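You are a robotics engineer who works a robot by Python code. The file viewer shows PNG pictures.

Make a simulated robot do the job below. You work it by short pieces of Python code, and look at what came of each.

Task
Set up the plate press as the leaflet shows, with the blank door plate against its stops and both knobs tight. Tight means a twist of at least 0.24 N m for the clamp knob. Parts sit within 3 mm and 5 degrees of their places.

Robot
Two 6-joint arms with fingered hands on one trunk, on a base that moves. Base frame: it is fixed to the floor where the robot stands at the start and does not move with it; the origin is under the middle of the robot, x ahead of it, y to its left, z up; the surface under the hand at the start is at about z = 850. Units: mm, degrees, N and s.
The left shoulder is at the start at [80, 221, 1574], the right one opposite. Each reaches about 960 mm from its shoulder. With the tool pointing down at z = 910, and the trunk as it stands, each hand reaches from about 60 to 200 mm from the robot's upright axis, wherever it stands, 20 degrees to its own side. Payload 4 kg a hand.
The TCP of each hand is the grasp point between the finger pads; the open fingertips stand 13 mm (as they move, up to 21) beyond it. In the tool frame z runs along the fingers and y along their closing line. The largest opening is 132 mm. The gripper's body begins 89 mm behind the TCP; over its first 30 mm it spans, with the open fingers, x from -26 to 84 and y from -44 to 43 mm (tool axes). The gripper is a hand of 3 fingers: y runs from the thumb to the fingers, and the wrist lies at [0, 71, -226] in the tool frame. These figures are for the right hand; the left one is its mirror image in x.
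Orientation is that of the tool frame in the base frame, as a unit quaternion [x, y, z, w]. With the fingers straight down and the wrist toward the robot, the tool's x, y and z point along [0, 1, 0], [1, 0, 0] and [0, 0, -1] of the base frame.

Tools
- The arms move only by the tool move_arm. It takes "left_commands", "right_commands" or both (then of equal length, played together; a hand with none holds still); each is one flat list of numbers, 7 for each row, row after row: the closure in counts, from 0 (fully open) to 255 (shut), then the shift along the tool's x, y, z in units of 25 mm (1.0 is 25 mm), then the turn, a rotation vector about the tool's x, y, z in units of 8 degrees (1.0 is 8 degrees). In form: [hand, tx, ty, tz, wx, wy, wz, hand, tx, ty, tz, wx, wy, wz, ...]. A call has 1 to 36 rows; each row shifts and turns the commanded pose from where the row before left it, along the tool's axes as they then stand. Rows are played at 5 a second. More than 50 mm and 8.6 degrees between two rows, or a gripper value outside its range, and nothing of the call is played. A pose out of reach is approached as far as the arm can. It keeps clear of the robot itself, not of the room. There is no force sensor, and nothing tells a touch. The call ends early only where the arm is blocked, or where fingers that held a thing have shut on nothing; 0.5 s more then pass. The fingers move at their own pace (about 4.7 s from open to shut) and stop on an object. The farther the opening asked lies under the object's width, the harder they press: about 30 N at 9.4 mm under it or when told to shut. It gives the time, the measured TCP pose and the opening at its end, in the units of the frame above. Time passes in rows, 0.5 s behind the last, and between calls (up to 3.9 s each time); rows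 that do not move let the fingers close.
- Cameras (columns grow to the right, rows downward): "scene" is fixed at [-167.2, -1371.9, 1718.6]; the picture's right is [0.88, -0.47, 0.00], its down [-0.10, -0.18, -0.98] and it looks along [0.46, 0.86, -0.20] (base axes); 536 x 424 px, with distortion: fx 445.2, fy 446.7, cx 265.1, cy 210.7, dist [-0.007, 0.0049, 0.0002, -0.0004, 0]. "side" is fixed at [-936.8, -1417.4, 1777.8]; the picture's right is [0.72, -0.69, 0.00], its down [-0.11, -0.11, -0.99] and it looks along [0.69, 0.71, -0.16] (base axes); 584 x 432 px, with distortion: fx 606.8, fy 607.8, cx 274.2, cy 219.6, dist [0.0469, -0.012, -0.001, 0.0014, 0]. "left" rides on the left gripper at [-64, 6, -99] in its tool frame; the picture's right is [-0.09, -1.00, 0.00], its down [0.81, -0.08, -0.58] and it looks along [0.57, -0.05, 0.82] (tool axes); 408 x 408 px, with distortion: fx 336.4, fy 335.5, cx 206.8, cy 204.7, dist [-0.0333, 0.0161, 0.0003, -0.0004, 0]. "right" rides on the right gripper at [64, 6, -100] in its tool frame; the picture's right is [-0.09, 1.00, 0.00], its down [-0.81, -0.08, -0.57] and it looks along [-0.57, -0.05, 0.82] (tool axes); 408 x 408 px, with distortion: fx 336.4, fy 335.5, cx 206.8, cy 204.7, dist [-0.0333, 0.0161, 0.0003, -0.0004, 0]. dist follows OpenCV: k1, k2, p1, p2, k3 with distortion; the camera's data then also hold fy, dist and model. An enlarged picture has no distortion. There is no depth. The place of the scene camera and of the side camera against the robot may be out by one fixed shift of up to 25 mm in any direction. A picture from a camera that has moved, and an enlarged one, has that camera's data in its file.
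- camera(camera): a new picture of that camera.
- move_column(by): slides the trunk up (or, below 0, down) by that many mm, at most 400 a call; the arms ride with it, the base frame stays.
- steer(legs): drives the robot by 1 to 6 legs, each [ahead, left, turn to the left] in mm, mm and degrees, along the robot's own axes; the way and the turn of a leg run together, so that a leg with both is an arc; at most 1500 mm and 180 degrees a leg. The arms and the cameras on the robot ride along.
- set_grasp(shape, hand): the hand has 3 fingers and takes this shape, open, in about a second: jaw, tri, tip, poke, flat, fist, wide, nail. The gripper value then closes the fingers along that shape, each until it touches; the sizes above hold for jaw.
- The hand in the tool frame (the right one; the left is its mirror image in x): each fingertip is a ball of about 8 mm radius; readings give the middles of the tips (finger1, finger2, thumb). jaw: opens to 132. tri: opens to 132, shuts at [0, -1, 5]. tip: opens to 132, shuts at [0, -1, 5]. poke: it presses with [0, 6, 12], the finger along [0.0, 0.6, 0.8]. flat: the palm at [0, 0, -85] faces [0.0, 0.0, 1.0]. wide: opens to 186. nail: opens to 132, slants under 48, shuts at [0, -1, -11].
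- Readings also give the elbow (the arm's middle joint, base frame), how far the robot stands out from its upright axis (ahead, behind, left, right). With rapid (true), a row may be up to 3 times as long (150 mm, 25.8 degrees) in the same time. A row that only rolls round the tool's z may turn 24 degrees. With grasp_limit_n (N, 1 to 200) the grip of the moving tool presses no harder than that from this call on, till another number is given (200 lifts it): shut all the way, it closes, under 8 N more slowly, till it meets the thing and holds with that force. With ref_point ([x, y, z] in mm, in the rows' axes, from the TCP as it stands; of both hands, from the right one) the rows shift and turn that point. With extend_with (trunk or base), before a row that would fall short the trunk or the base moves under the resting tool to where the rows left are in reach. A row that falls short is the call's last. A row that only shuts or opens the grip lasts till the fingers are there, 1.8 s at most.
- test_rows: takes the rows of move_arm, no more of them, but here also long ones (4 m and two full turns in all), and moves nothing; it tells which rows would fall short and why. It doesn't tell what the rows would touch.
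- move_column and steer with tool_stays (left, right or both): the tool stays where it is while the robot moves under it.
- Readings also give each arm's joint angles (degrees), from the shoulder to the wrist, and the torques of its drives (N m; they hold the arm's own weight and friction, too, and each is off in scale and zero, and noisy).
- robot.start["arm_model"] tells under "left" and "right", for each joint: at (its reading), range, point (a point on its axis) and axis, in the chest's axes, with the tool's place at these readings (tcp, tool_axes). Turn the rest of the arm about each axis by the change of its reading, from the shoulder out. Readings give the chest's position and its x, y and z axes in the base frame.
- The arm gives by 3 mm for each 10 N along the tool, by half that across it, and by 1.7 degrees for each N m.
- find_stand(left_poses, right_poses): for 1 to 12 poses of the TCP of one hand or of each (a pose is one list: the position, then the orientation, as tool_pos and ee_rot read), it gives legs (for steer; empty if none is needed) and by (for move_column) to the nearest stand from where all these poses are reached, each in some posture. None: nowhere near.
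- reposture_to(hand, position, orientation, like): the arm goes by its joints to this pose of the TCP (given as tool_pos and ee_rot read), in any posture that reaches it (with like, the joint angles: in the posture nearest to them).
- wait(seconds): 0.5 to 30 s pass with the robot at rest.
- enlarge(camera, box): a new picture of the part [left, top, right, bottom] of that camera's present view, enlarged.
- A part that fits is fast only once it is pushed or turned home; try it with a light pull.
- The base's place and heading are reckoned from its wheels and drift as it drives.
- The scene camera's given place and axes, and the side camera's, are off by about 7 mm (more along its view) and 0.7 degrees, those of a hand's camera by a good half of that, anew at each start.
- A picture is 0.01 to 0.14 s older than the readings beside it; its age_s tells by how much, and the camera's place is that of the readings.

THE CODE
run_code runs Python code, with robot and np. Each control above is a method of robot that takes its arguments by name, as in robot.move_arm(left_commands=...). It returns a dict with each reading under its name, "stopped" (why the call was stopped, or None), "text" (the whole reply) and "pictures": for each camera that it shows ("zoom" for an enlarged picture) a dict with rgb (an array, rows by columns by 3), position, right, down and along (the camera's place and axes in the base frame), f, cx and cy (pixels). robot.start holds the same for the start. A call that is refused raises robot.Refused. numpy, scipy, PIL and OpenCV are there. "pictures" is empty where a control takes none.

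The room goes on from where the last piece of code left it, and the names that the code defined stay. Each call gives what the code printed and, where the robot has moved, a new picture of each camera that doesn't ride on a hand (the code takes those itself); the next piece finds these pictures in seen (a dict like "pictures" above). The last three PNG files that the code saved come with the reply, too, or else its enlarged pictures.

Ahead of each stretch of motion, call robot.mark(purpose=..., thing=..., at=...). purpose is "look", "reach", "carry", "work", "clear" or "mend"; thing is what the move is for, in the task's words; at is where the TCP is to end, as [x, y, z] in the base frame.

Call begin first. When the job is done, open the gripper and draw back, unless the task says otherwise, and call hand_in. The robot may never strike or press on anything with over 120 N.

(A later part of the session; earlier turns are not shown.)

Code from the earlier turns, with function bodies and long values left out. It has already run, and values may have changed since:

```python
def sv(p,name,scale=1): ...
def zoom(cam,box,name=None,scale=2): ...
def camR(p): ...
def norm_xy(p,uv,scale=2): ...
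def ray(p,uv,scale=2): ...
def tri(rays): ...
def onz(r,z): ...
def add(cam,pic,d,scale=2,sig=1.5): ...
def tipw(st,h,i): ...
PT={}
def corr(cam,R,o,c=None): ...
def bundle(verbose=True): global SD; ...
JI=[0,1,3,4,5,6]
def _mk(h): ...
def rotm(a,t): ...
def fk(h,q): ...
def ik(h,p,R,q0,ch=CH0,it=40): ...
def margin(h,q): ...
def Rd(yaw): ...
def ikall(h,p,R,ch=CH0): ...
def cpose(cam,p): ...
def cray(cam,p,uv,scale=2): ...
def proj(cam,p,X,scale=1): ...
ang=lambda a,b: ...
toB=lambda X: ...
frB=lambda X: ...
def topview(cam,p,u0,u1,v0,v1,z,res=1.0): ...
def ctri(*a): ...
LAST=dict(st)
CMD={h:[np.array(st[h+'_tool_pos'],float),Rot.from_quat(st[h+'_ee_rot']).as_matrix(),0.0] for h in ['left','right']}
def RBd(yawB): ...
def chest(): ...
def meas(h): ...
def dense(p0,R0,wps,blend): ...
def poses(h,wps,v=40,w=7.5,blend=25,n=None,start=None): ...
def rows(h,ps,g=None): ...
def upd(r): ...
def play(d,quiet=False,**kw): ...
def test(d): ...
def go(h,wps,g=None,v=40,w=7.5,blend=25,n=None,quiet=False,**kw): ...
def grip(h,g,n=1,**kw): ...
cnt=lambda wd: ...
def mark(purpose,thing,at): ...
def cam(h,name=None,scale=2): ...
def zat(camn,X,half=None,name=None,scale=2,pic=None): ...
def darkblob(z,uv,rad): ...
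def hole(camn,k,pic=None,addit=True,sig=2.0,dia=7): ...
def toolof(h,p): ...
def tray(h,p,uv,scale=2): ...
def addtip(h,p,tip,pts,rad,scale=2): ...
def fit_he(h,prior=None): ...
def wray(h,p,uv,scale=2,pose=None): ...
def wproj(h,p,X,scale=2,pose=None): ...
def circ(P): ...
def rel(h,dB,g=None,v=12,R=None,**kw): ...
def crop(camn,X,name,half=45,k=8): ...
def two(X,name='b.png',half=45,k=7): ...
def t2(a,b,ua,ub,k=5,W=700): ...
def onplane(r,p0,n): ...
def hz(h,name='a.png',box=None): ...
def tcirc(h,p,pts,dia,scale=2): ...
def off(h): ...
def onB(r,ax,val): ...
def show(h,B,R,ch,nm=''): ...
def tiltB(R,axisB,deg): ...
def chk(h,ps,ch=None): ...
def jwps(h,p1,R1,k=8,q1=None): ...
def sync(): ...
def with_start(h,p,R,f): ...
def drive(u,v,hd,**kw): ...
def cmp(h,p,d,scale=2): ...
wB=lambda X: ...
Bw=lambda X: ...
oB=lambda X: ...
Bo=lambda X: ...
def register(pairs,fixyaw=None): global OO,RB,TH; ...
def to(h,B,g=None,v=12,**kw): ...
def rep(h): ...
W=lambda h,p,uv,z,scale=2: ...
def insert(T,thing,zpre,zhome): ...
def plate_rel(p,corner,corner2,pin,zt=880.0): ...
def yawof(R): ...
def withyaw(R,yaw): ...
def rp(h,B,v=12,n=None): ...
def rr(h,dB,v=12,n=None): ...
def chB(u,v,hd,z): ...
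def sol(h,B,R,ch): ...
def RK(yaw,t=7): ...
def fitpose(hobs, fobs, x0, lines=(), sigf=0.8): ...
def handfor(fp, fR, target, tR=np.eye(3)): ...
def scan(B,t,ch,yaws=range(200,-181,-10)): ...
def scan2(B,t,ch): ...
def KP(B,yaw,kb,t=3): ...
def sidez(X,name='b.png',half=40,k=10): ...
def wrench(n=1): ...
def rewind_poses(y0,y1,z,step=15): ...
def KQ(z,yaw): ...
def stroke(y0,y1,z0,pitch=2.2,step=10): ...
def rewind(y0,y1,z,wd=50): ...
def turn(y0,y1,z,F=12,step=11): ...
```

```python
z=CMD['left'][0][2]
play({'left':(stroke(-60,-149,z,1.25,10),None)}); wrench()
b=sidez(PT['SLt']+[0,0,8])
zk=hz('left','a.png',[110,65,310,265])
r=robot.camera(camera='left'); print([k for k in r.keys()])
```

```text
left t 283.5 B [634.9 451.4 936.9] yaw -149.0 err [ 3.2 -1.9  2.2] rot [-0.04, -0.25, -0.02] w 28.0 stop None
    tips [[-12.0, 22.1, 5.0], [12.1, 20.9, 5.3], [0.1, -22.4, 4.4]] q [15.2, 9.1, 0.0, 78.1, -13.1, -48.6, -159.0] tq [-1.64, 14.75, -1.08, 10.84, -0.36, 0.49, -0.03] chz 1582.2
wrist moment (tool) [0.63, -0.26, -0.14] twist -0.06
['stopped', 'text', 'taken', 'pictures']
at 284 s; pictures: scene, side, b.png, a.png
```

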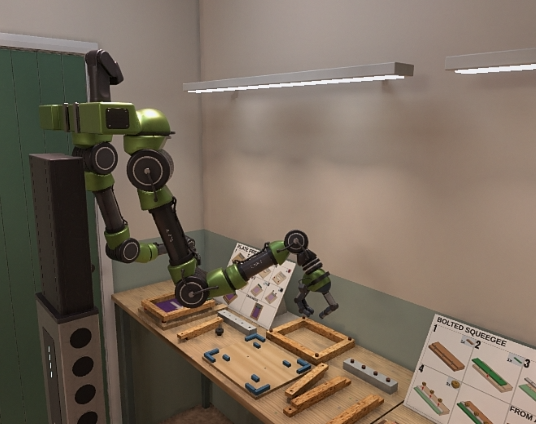

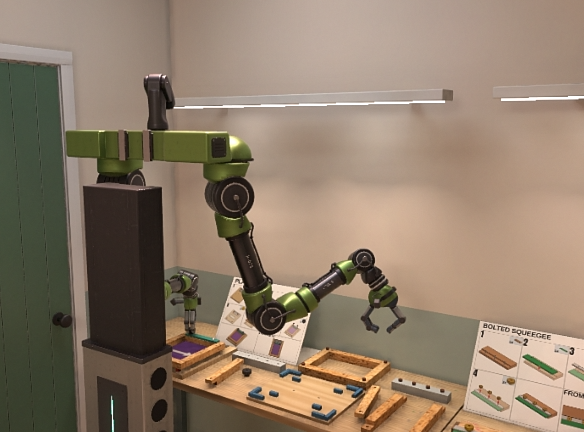

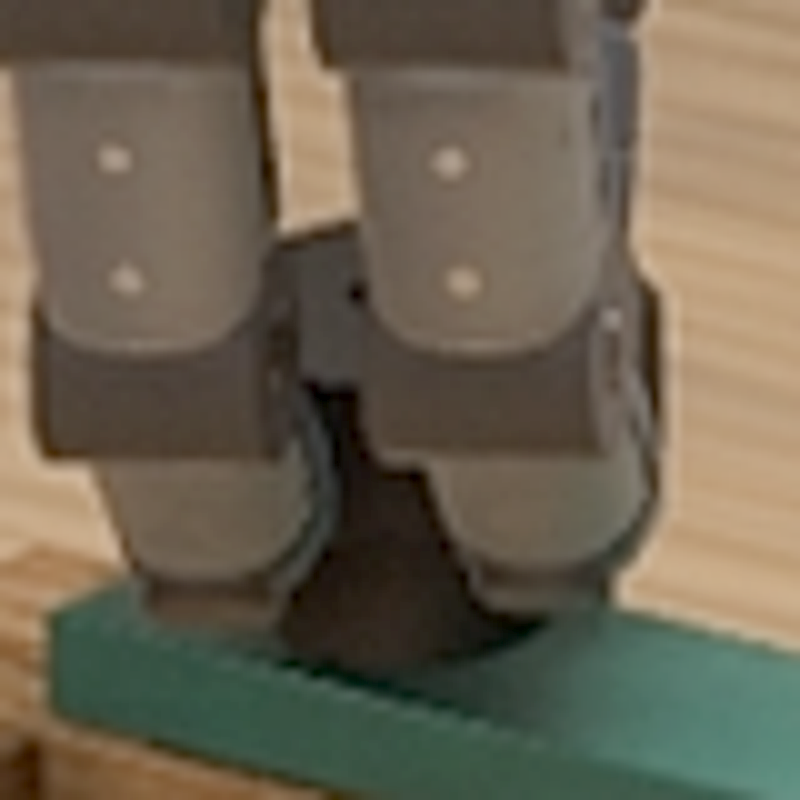

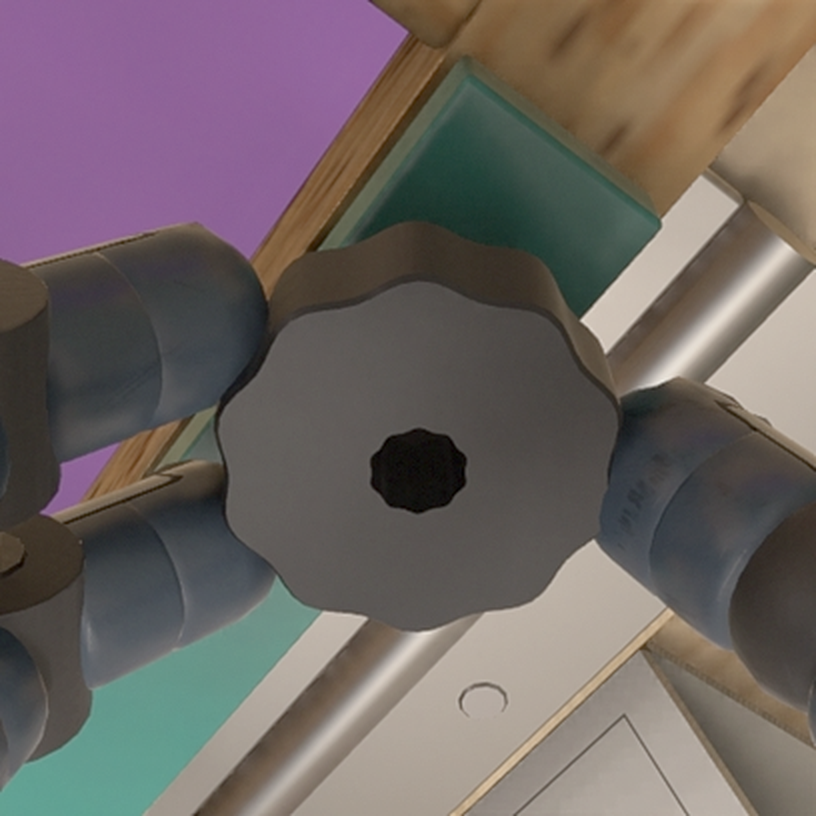

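```python
AX=np.array([629.3,453.7])
rewind(-149,141,934.0)
b=sidez(PT['SLt']+[0,0,8],'c.png')
turn(141,69,934.0,F=20,step=9)
b=sidez(PT['SLt']+[0,0,8])
zk=hz('left','a.png',[110,65,310,265])
```

```text
left t 289.7 B [631.7 449.  937.4] yaw 140.7 err [ 1.7 -2.4  3.4] rot [-0.03, -0.25, -0.27] w 49.2 stop None
    tips [[-12.2, 32.7, 6.5], [11.8, 32.8, 5.0], [0.0, -33.1, 4.3]] q [24.3, 14.3, 0.0, 71.1, 38.2, -69.6, 107.4] tq [-2.34, 14.34, -1.37, 8.48, 0.57, 0.27, 0.06] chz 1582.6
left t 293.4 B [627.3 450.5 934.3] yaw 68.6 err [-0.1 -1.9  0.5] rot [0.11, -0.03, -0.4] w 27.5 stop None
    tips [[-11.9, 24.1, 5.1], [12.0, 21.9, 5.7], [0.2, -20.0, 3.4]] q [23.1, 30.8, 0.0, 45.8, 28.3, -105.0, 45.8] tq [-3.9, 21.74, -0.75, 9.33, 1.32, 0.26, -0.45] chz 1582.3
wrist moment (tool) [0.67, -1.08, -0.28] twist 0.05
at 293 s; pictures: scene, side, c.png, b.png, a.png
```

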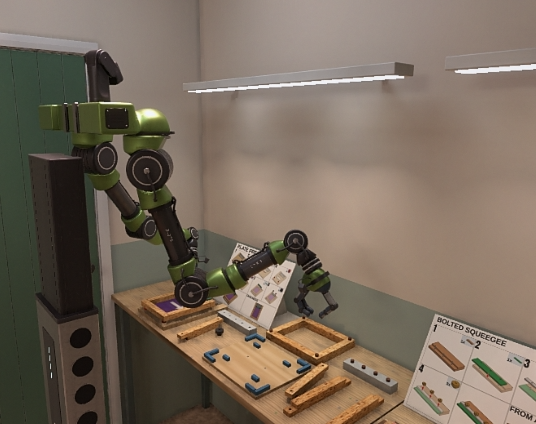

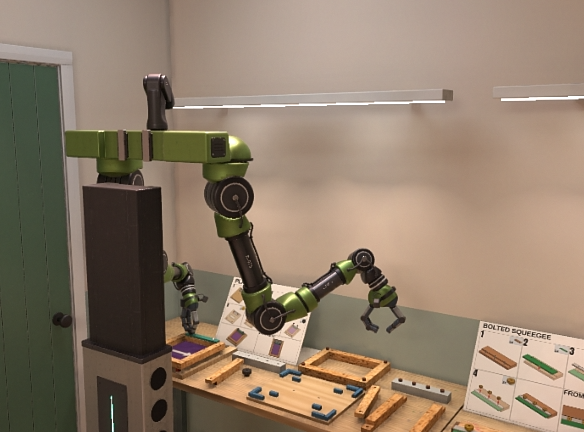

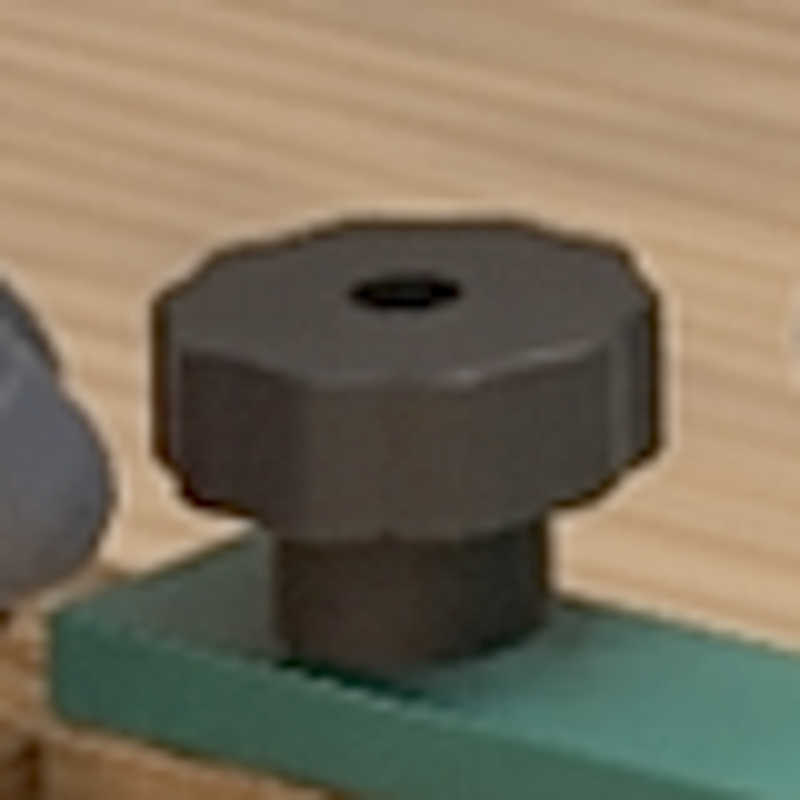

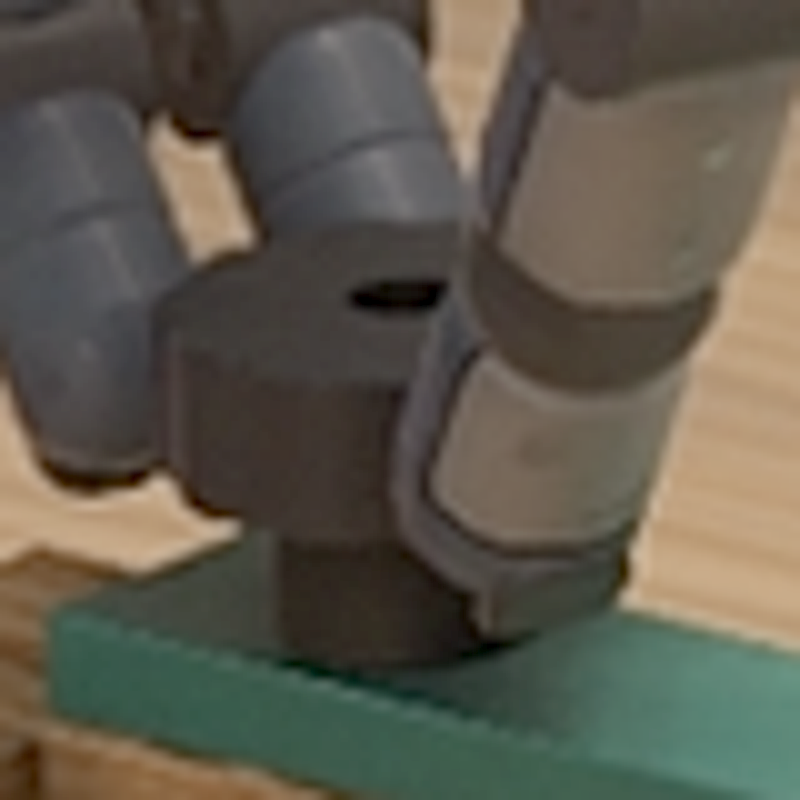

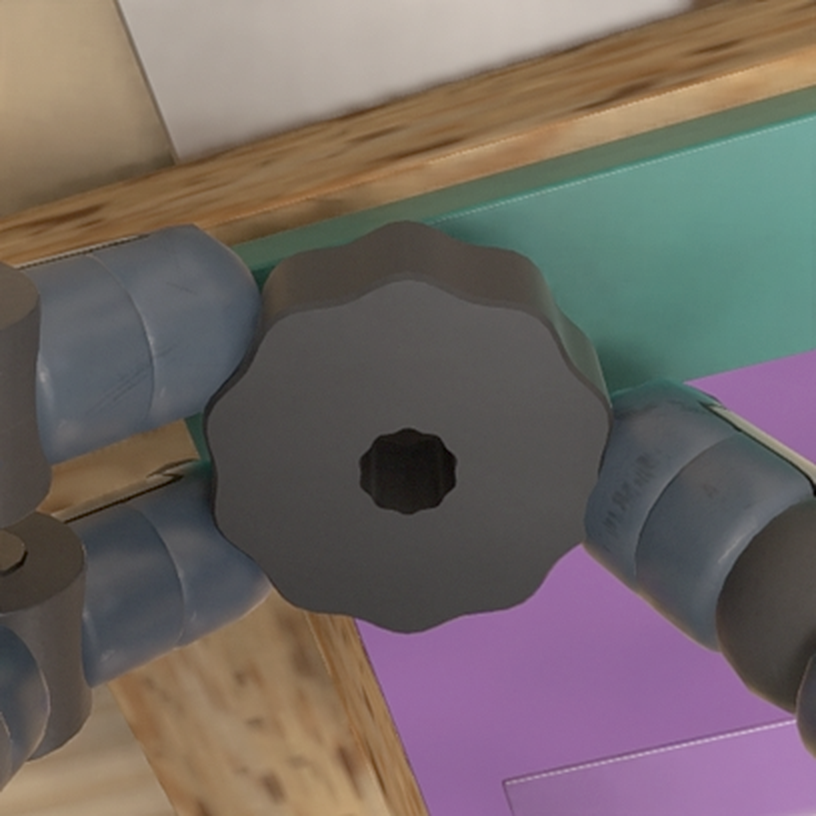

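```python
k0=np.array([-1.9,1.9,0]); AX=np.array([629.5,454.2])
z=CMD['left'][0][2]
play({'left':(stroke(69,19,z,1.25,8),None)}); wrench()
b=sidez(PT['SLt']+[0,0,8])
zk=hz('left','a.png',[110,65,310,265])
```

```text
left t 295.4 B [628.2 454.7 935.7] yaw 18.9 err [ 1.1 -0.7  2.1] rot [-0.24, -0.09, -0.12] w 27.4 stop None
    tips [[-12.2, 22.5, 5.1], [12.0, 21.9, 5.7], [-0.4, -21.2, 3.1]] q [17.9, 38.1, 0.0, 32.9, 0.7, -110.8, 0.6] tq [-3.09, 22.31, -1.23, 7.26, 0.89, -0.19, -0.44] chz 1581.6
wrist moment (tool) [0.2, -0.85, -0.1] twist 0.16
at 295 s; pictures: scene, side, b.png, a.png
```

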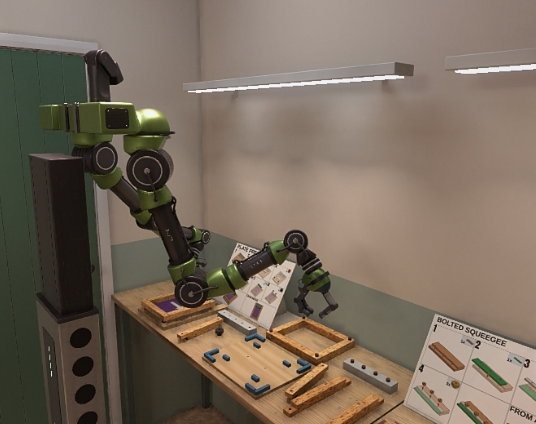

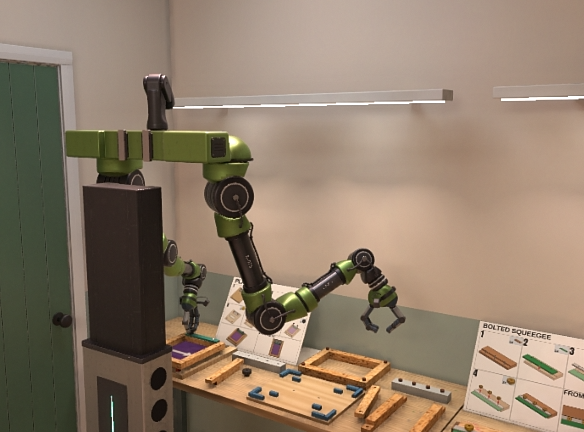

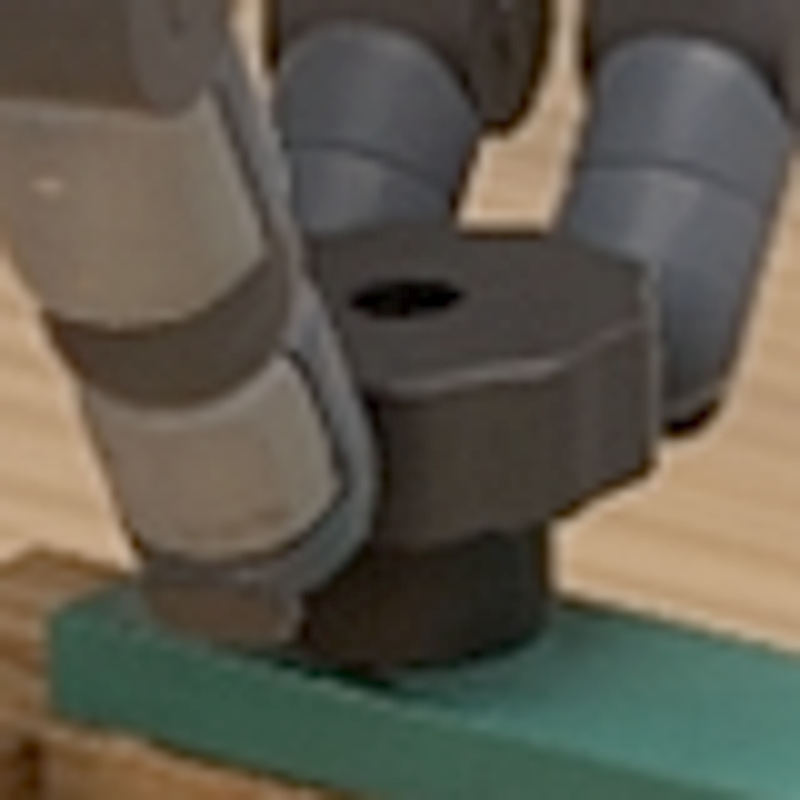

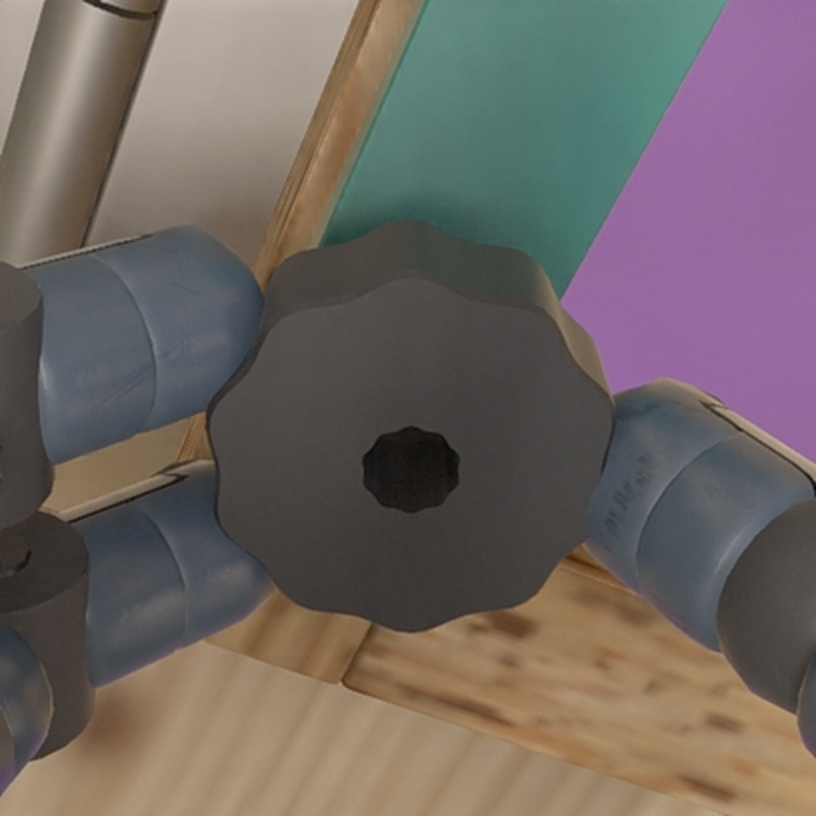

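```python
k0=np.array([-2.3,1.9,0])
z=CMD['left'][0][2]
play({'left':(stroke(19,-31,z,1.25,8),None)}); wrench()
b=sidez(PT['SLt']+[0,0,8])
zk=hz('left','a.png',[110,65,310,265])
```

```text
left t 297.5 B [630.  456.3 936.7] yaw -31.4 err [ 0.9 -0.9  3.3] rot [-0.11, -0.05, -0.42] w 27.6 stop None
    tips [[-12.2, 22.5, 5.1], [12.0, 21.9, 5.7], [-0.1, -21.9, 3.5]] q [12.3, 31.9, 0.0, 43.9, -27.3, -105.0, -44.0] tq [-3.6, 18.88, -0.64, 7.87, 0.32, -0.65, -0.28] chz 1583.4
wrist moment (tool) [0.33, -0.65, -0.14] twist 0.06
at 297 s; pictures: scene, side, b.png, a.png
```

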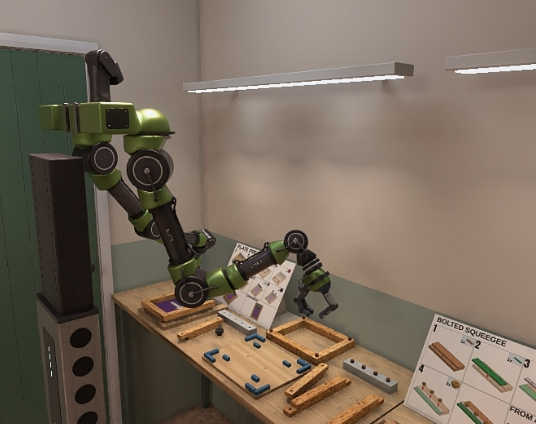

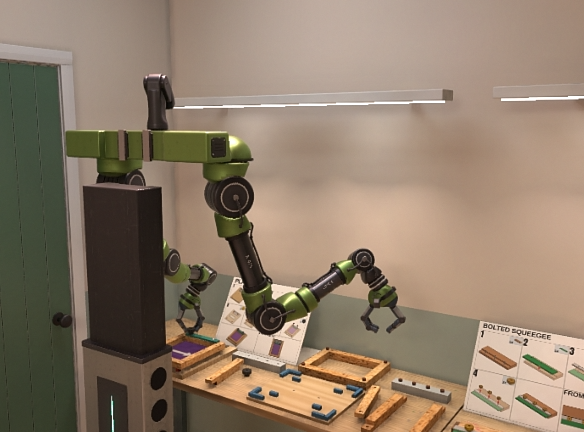

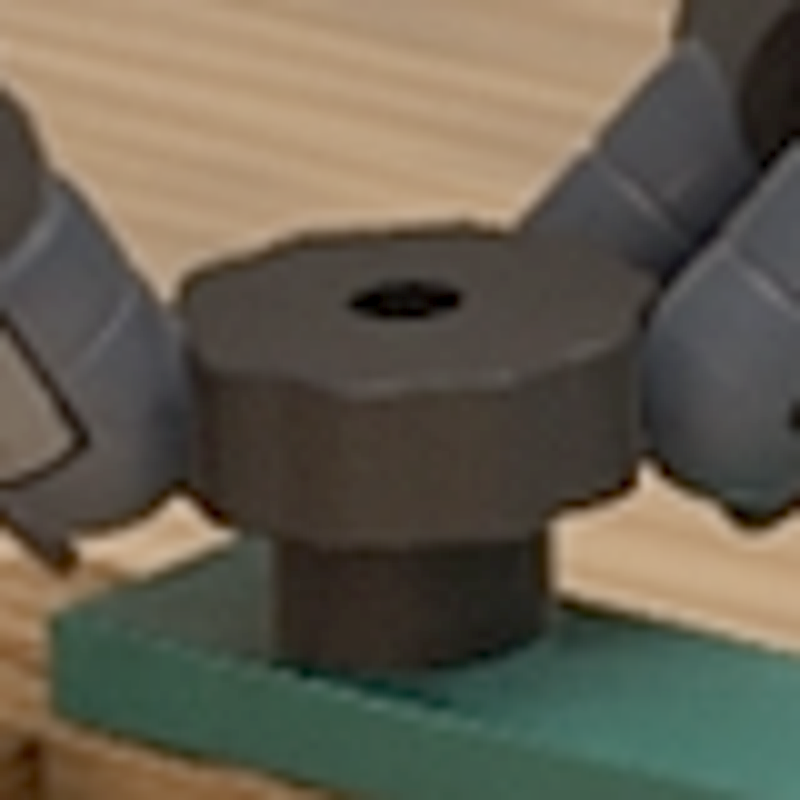

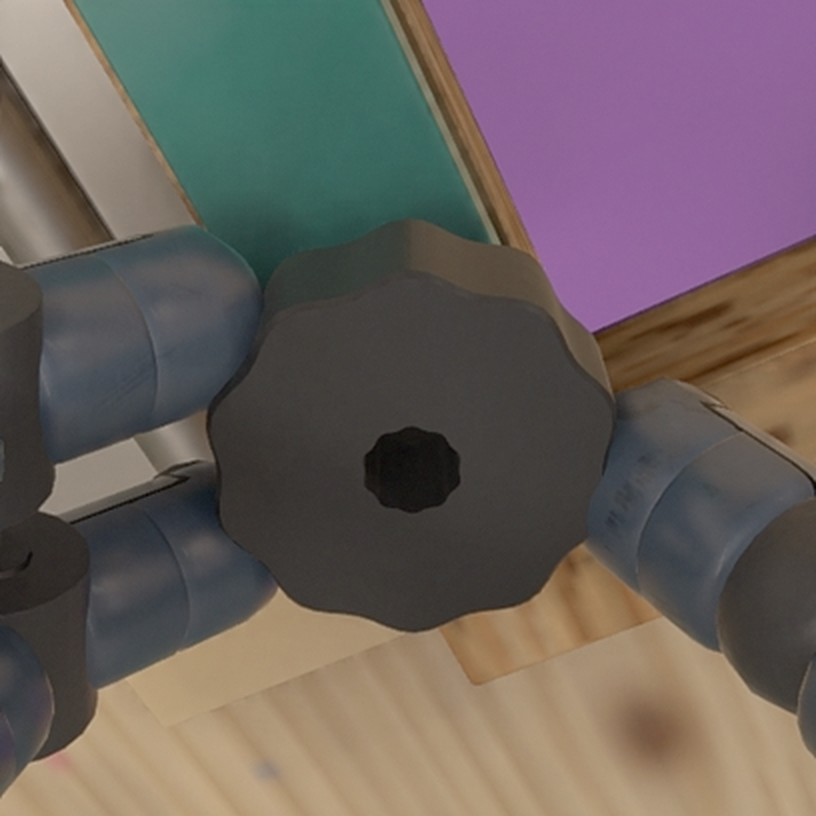

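```python
z=CMD['left'][0][2]
play({'left':(stroke(-31,-86,z,1.25,8),None)}); wrench()
b=sidez(PT['SLt']+[0,0,8])
zk=hz('left','a.png',[110,65,310,265])
```

```text
left t 299.5 B [634.2 455.4 935.3] yaw -85.7 err [ 2.6 -0.8  2.1] rot [0.11, -0.01, 0.34] w 27.2 stop None
    tips [[-12.2, 22.5, 5.1], [12.0, 20.2, 5.6], [-0.1, -21.9, 3.5]] q [9.6, 19.3, 0.0, 63.9, -40.4, -81.2, -89.6] tq [-3.48, 14.94, -0.91, 8.32, -0.25, -0.26, -0.51] chz 1581.5
wrist moment (tool) [0.22, -0.55, 0.25] twist 0.42
at 300 s; pictures: scene, side, b.png, a.png
```

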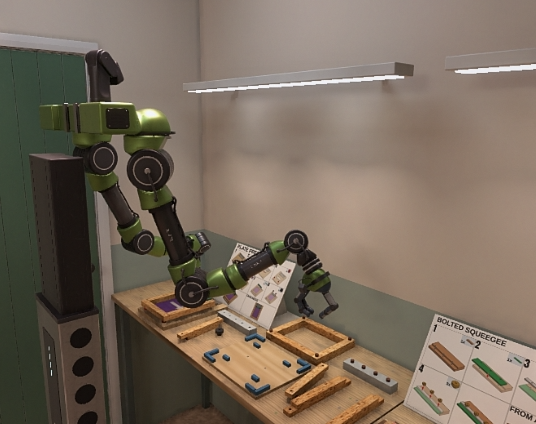

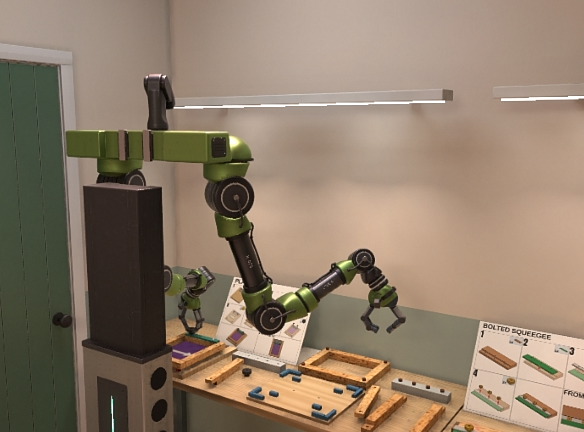

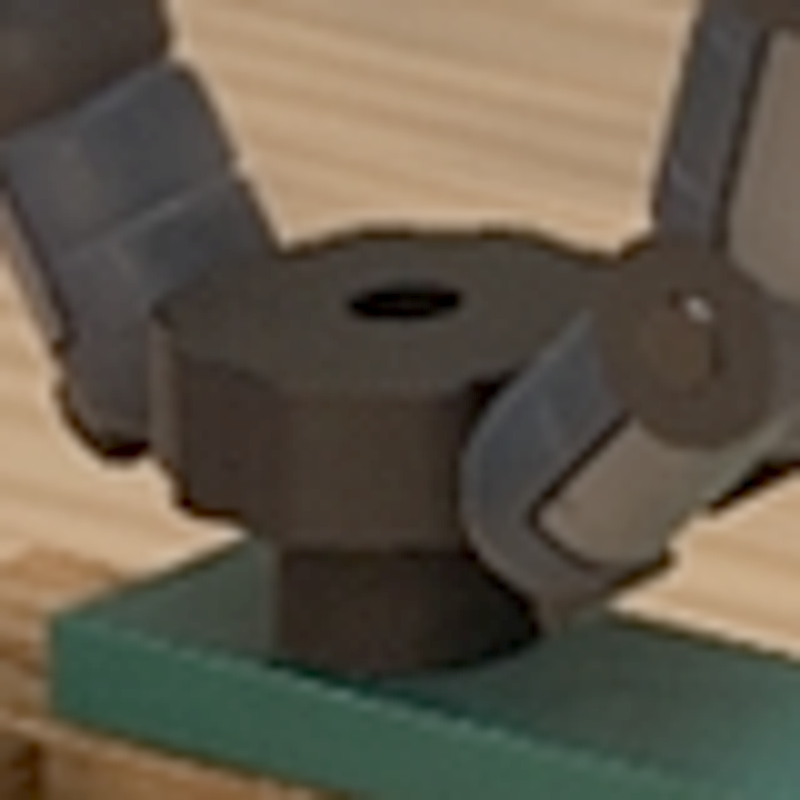

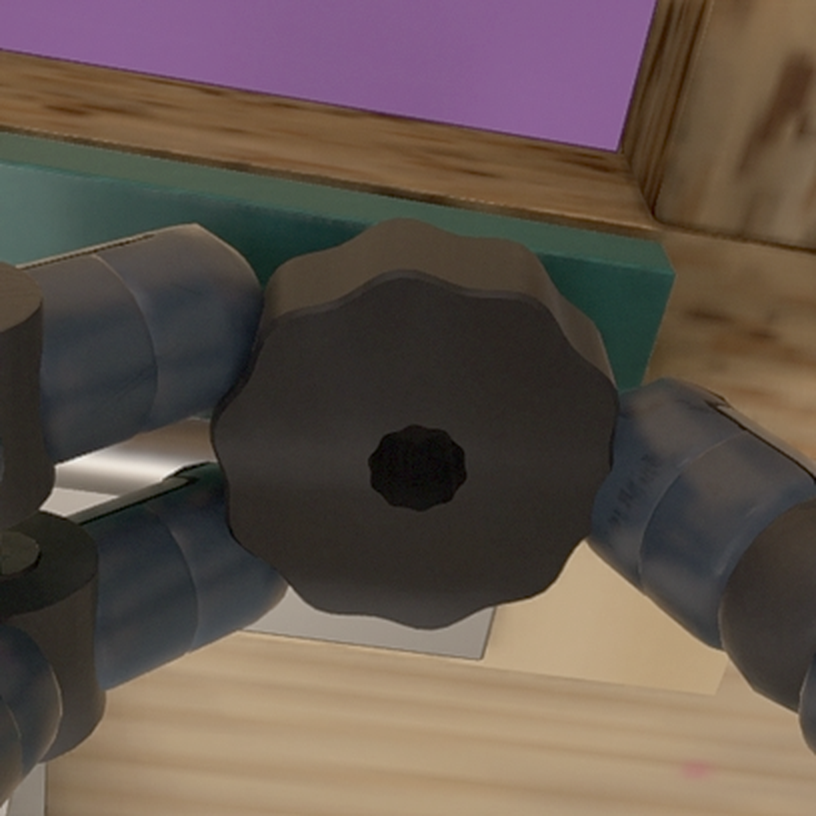

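```python
z=CMD['left'][0][2]
play({'left':([KQ(z,y) for y in (-87,-90,-93,-96,-98)],255)},grasp_limit_n=30); wrench()
b=sidez(PT['SLt']+[0,0,8])
zk=hz('left','a.png',[110,65,310,265])
```

```text
left t 300.9 B [634.  455.1 935.9] yaw -97.5 err [ 2.  -0.7  2.7] rot [-0.13, -0.09, 0.47] w 27.6 stop None
    tips [[-12.2, 22.5, 5.1], [12.5, 19.1, 3.8], [-0.1, -21.9, 3.5]] q [10.0, 16.8, 0.0, 67.7, -39.2, -74.2, -100.0] tq [-2.0, 13.59, -0.49, 8.63, -0.45, -0.49, -0.4] chz 1581.5
wrist moment (tool) [0.31, -0.7, -0.03] twist 0.19
at 301 s; pictures: scene, side, b.png, a.png
```

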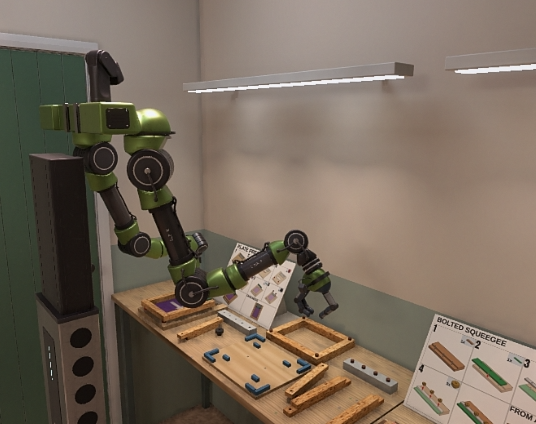

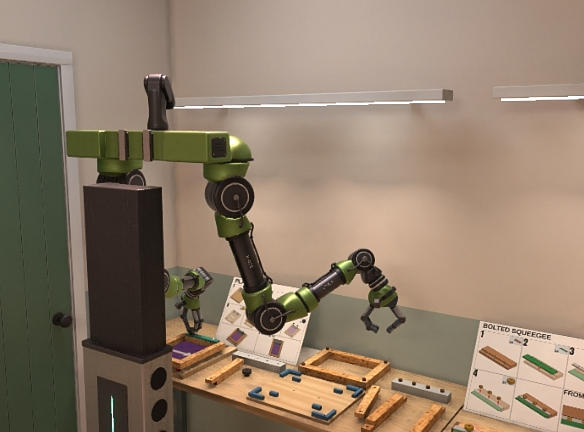

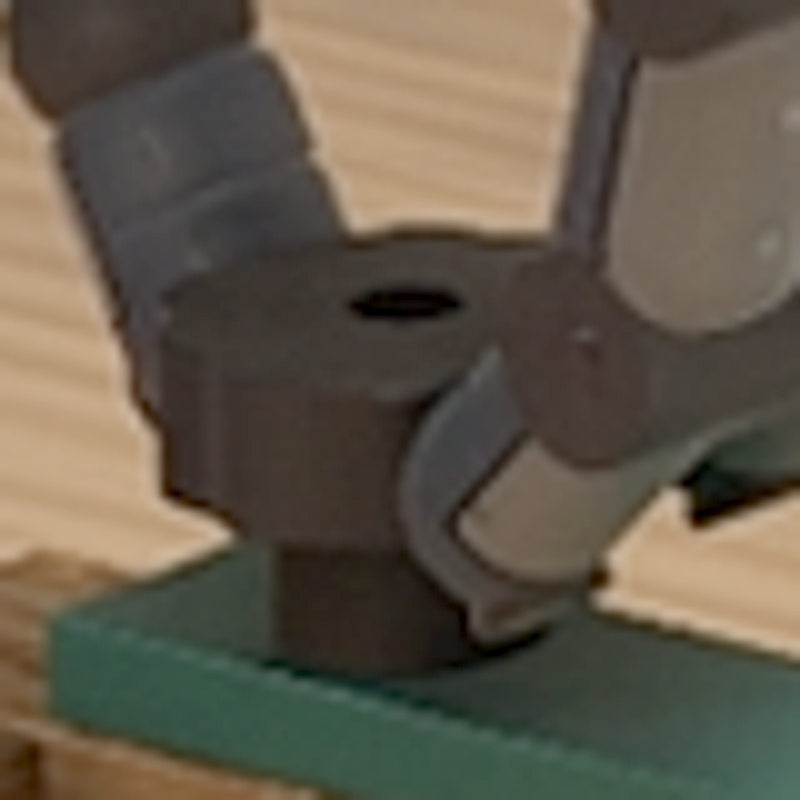

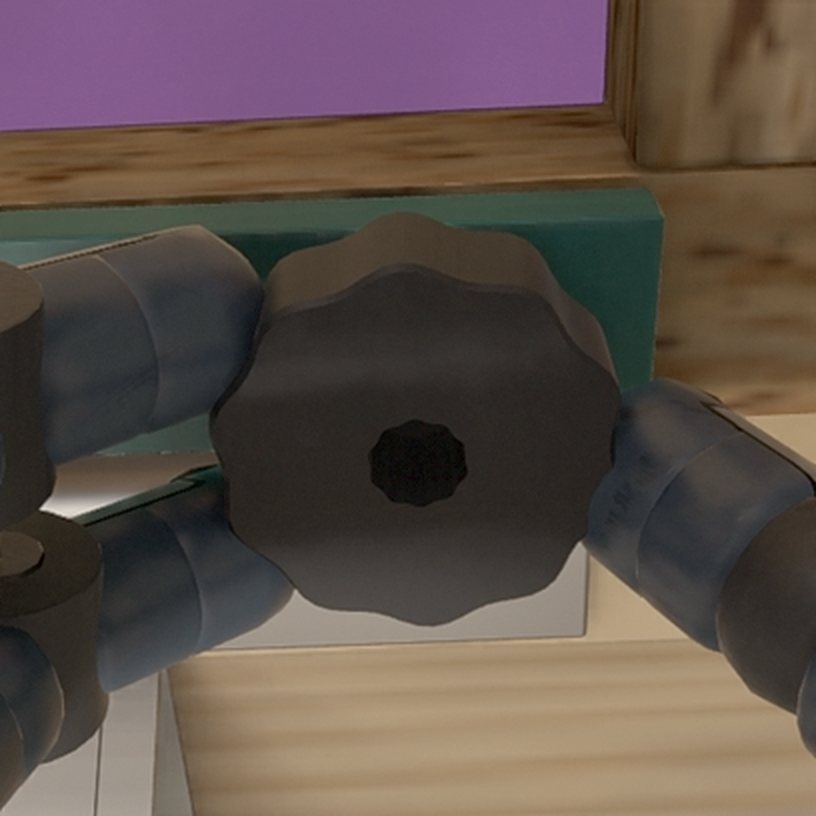

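```python
def avgw(n=5):
    T=[]
    for i in range(n):
        r=upd(robot.wait(seconds=0.5)); T.append(r['left_joint torques']); print(r['left_joint torques'], round(yawof(meas('left')[1]),2))
    q=np.array(LAST['left_joint angles'])[JI]; x,Rr,axs,pts=fk('left',q); tq=np.mean(T,0)[JI]
    M=np.linalg.solve(np.array(axs)[3:],tq[3:]-[0.05,0,0.03]); Mt=Rr.T@M
    d=np.array([0,-71,231.]); print(np.round(tq,2).tolist(),np.round(Mt,2).tolist(),'twist',round(Mt@d/d[2],3)); return tq
tA=avgw(4)
```

```text
[-1.85, 13.42, -0.24, 8.62, -0.42, -0.44, -0.41] -98.1
[-2.04, 14.04, -1.07, 8.58, -0.43, -0.6, -0.39] -98.1
[-1.9, 13.99, -0.43, 8.0, -0.48, -0.6, -0.4] -98.1
[-1.9, 14.65, -1.34, 9.07, -0.46, -0.51, -0.34] -98.1
[-1.92, 14.02, 8.57, -0.45, -0.54, -0.39] [0.29, -0.73, -0.07] twist 0.155
at 303 s; pictures: scene, side
```

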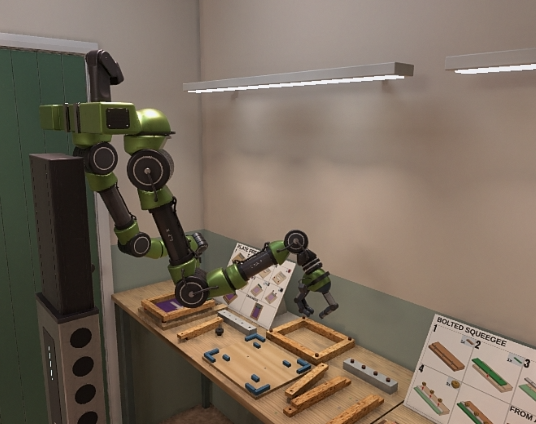

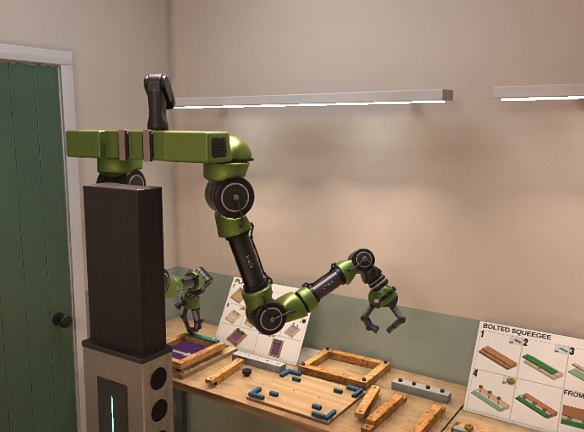

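```python
rep('left')
z=CMD['left'][0][2]
play({'left':([KQ(z,y) for y in (-101,-105,-109,-113,-116,-118)],255)},grasp_limit_n=200); wrench()
b=sidez(PT['SLt']+[0,0,8])
zk=hz('left','a.png',[110,65,310,265])
```

```text
left t 303.1 B [634.1 455.1 935.9] yaw -98.1 err [ 2.1 -0.7  2.7] rot [-0.25, -0.07, -0.1] w 27.6 stop None
    tips [[-12.2, 22.5, 5.1], [12.5, 19.1, 3.8], [-0.1, -21.9, 3.5]] q [10.0, 16.6, 0.0, 67.9, -39.1, -73.9, -100.4] tq [-1.9, 14.65, -1.34, 9.07, -0.46, -0.51, -0.34] chz 1581.5
left t 304.8 B [633.5 453.9 934.9] yaw -117.6 err [ 1.  -0.9  1.7] rot [0.04, 0.11, 0.37] w 27.6 stop None
    tips [[-12.2, 22.5, 5.1], [12.5, 19.1, 3.8], [-0.1, -21.9, 3.5]] q [11.1, 13.0, 0.0, 72.8, -34.3, -62.7, -119.0] tq [-2.27, 13.37, -1.06, 8.26, -0.48, -0.26, -0.69] chz 1581.5
wrist moment (tool) [0.07, -0.72, 0.34] twist 0.56
at 305 s; pictures: scene, side, b.png, a.png
```

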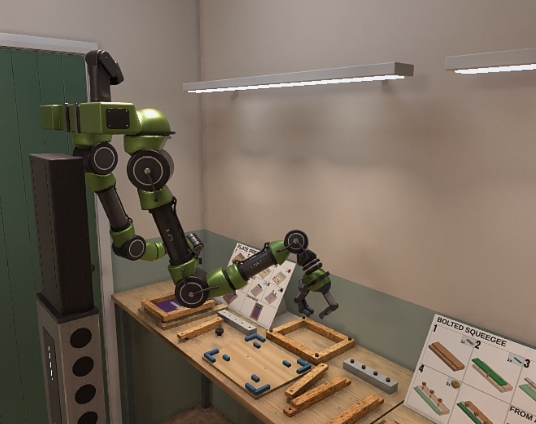

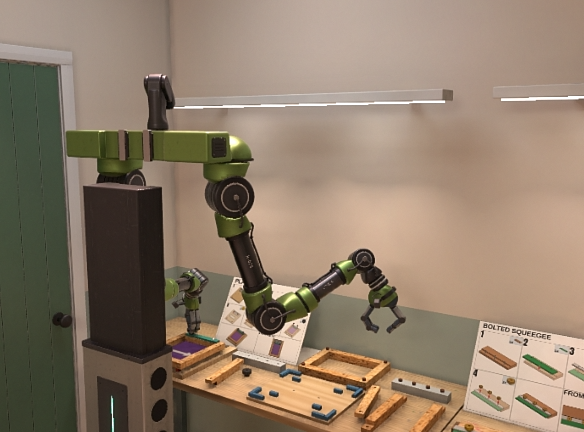

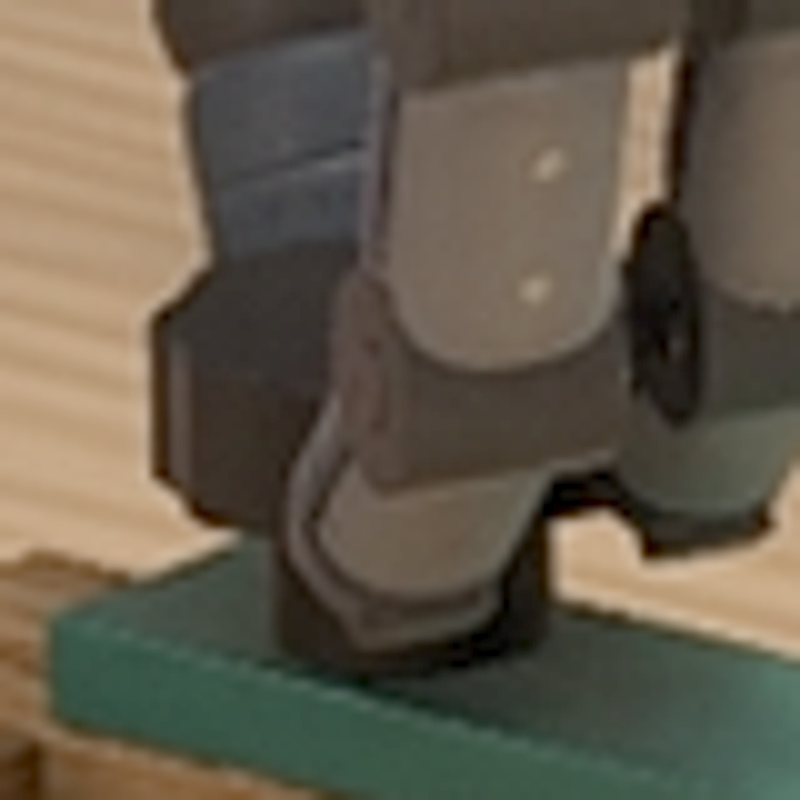

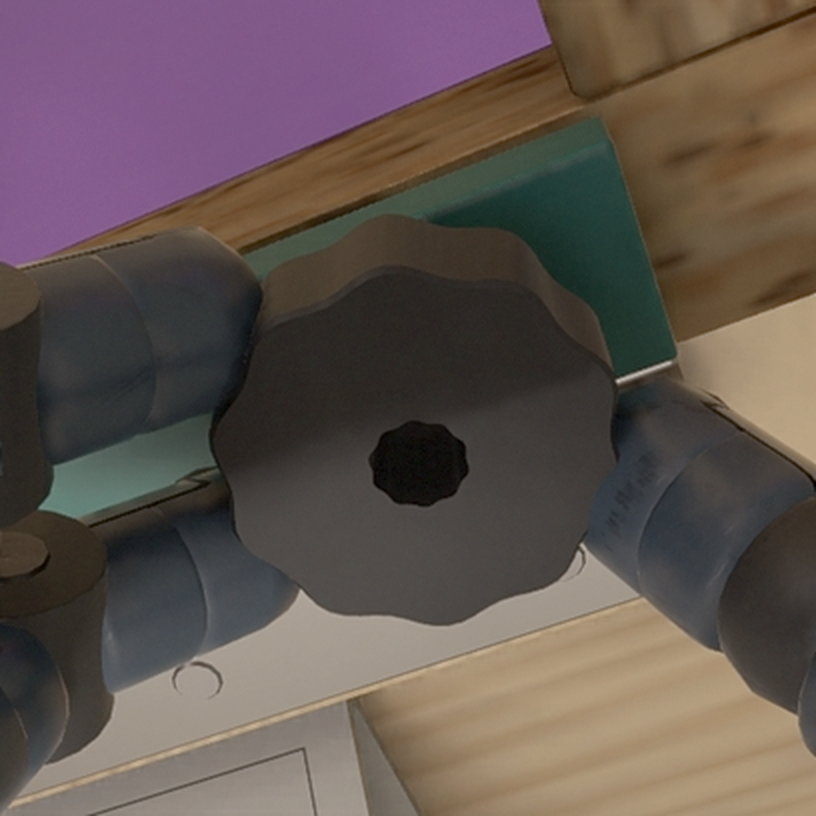

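```python
play({'left':([KQ(z,y) for y in (-121,-125,-129,-132,-134)],255)}); wrench()
b=sidez(PT['SLt']+[0,0,8])
zk=hz('left','a.png',[110,65,310,265])
```

```text
left t 306.3 B [634.2 452.  935.9] yaw -133.4 err [ 1.7 -2.   2.7] rot [-0.21, -0.15, 0.58] w 27.4 stop None
    tips [[-12.4, 24.4, 5.3], [12.1, 18.0, 2.8], [-0.1, -21.9, 3.5]] q [12.9, 10.7, 0.0, 75.9, -25.6, -54.2, -137.3] tq [-0.29, 12.61, -0.78, 8.52, -0.8, -0.13, -0.83] chz 1581.5
wrist moment (tool) [0.19, -0.86, 0.4] twist 0.66
at 306 s; pictures: scene, side, b.png, a.png
```

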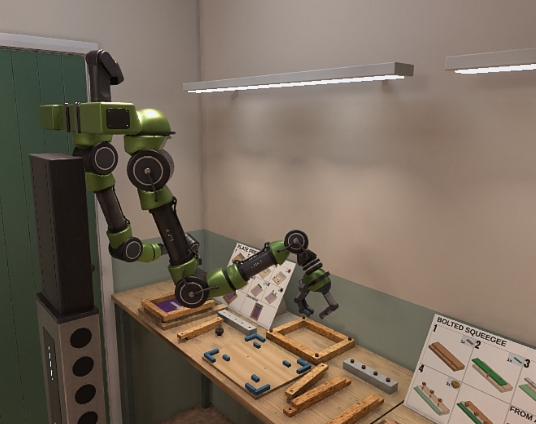

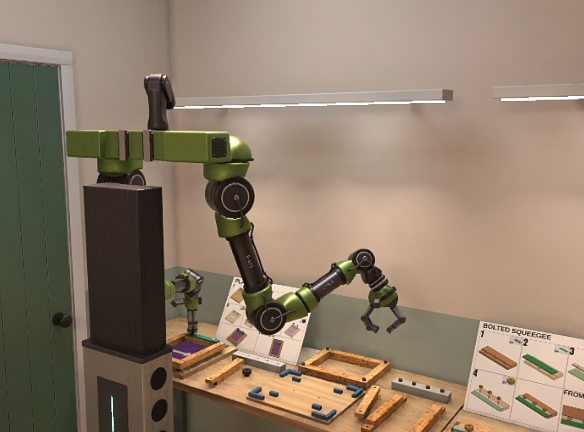

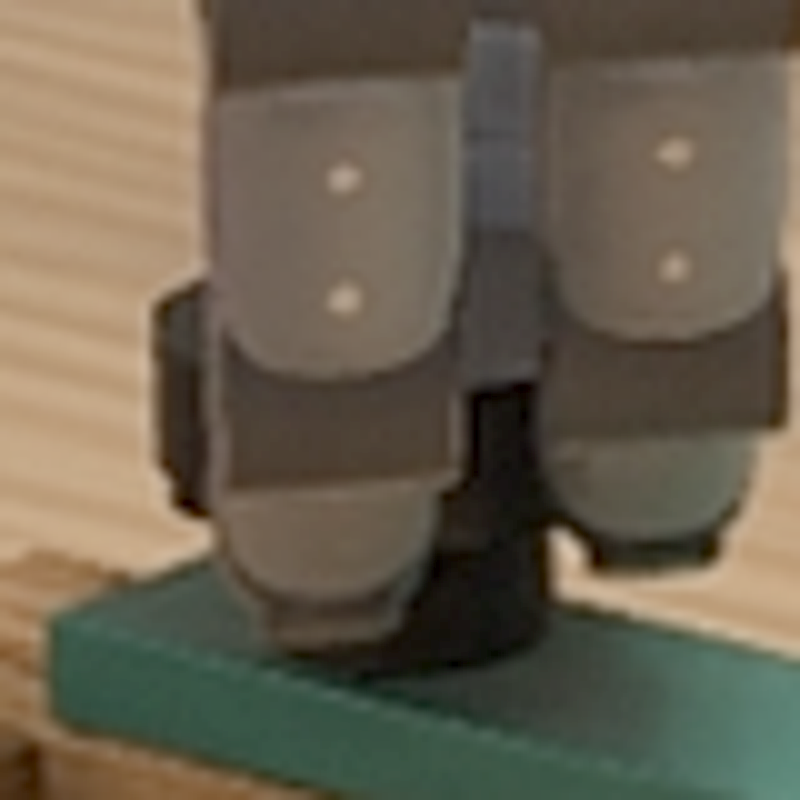

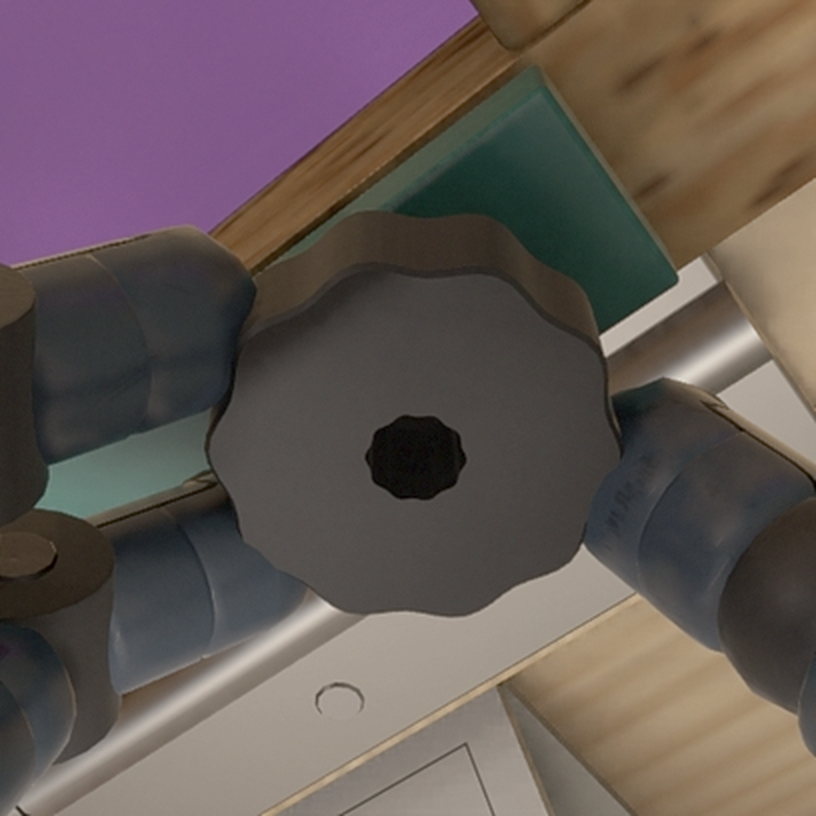

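```python
mark('clear','black clamp knob',Bo([632,452,970]))
grip('left',cnt(52),1); wrench()
b=sidez(PT['SLt']+[0,0,8])
for z in (873,900,915,930):
    print(z,[ (lambda q: None if q is None else (round(q[4]),round(q[2])))(sol('left',[537.6,91.3,z],RK(y,3),chest())) for y in (-60,-40,-20,0,20,40)])
for B in ([630,440,965],[625,380,950],[610,300,945],[590,230,925],[570,170,912]):
    print(B,[ (lambda q: None if q is None else (round(q[4]),round(q[2])))(sol('left',B,RK(y,3),chest())) for y in (-80,-60,-40,-20,0,20,40)])
# lobes of K1 from the earlier picture, and the wood's edge
a,b=two(PT['K1'],'c.png',70,5)
```

```text
left t 307.5 B [633.6 451.9 936.3] yaw -134.3 err [ 1.2 -2.1  3.1] rot [-0.16, -0.05, -0.25] w 51.9 stop None
    tips [[-11.9, 34.2, 5.2], [12.3, 33.4, 5.4], [0.2, -34.8, 3.5]] q [13.0, 10.7, 0.0, 76.0, -25.0, -53.9, -138.5] tq [-1.77, 12.84, -1.09, 8.64, -0.27, 0.47, 0.06] chz 1582.4
wrist moment (tool) [0.63, 0.02, -0.02] twist -0.03
873 [(-103, 47), (-105, 44), (-106, 43), (-104, 46), (-99, 50), (-93, 55)]
900 [(-109, 55), (-112, 53), (-112, 53), (-110, 55), (-105, 58), (-97, 63)]
915 [(-112, 60), (-115, 58), (-115, 57), (-113, 59), (-108, 62), (-100, 67)]
930 [(-115, 63), (-118, 61), (-119, 61), (-116, 63), (-110, 66), (-102, 70)]
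[630, 440, 965] [(-89, 69), (-99, 63), (-107, 58), (-113, 53), (-117, 50), (-118, 49), (-116, 51)]
[625, 380, 950] [(-92, 69), (-101, 64), (-109, 58), (-115, 54), (-117, 52), (-117, 52), (-114, 54)]
[610, 300, 945] [(-97, 71), (-106, 66), (-113, 62), (-118, 59), (-119, 58), (-118, 59), (-114, 62)]
[590, 230, 925] [(-99, 68), (-108, 64), (-114, 60), (-117, 58), (-117, 58), (-114, 60), (-109, 63)]
[570, 170, 912] [(-101, 65), (-109, 61), (-113, 58), (-115, 56), (-114, 57), (-110, 59), (-104, 63)]
at 308 s; pictures: scene, side, b.png, c.png
```

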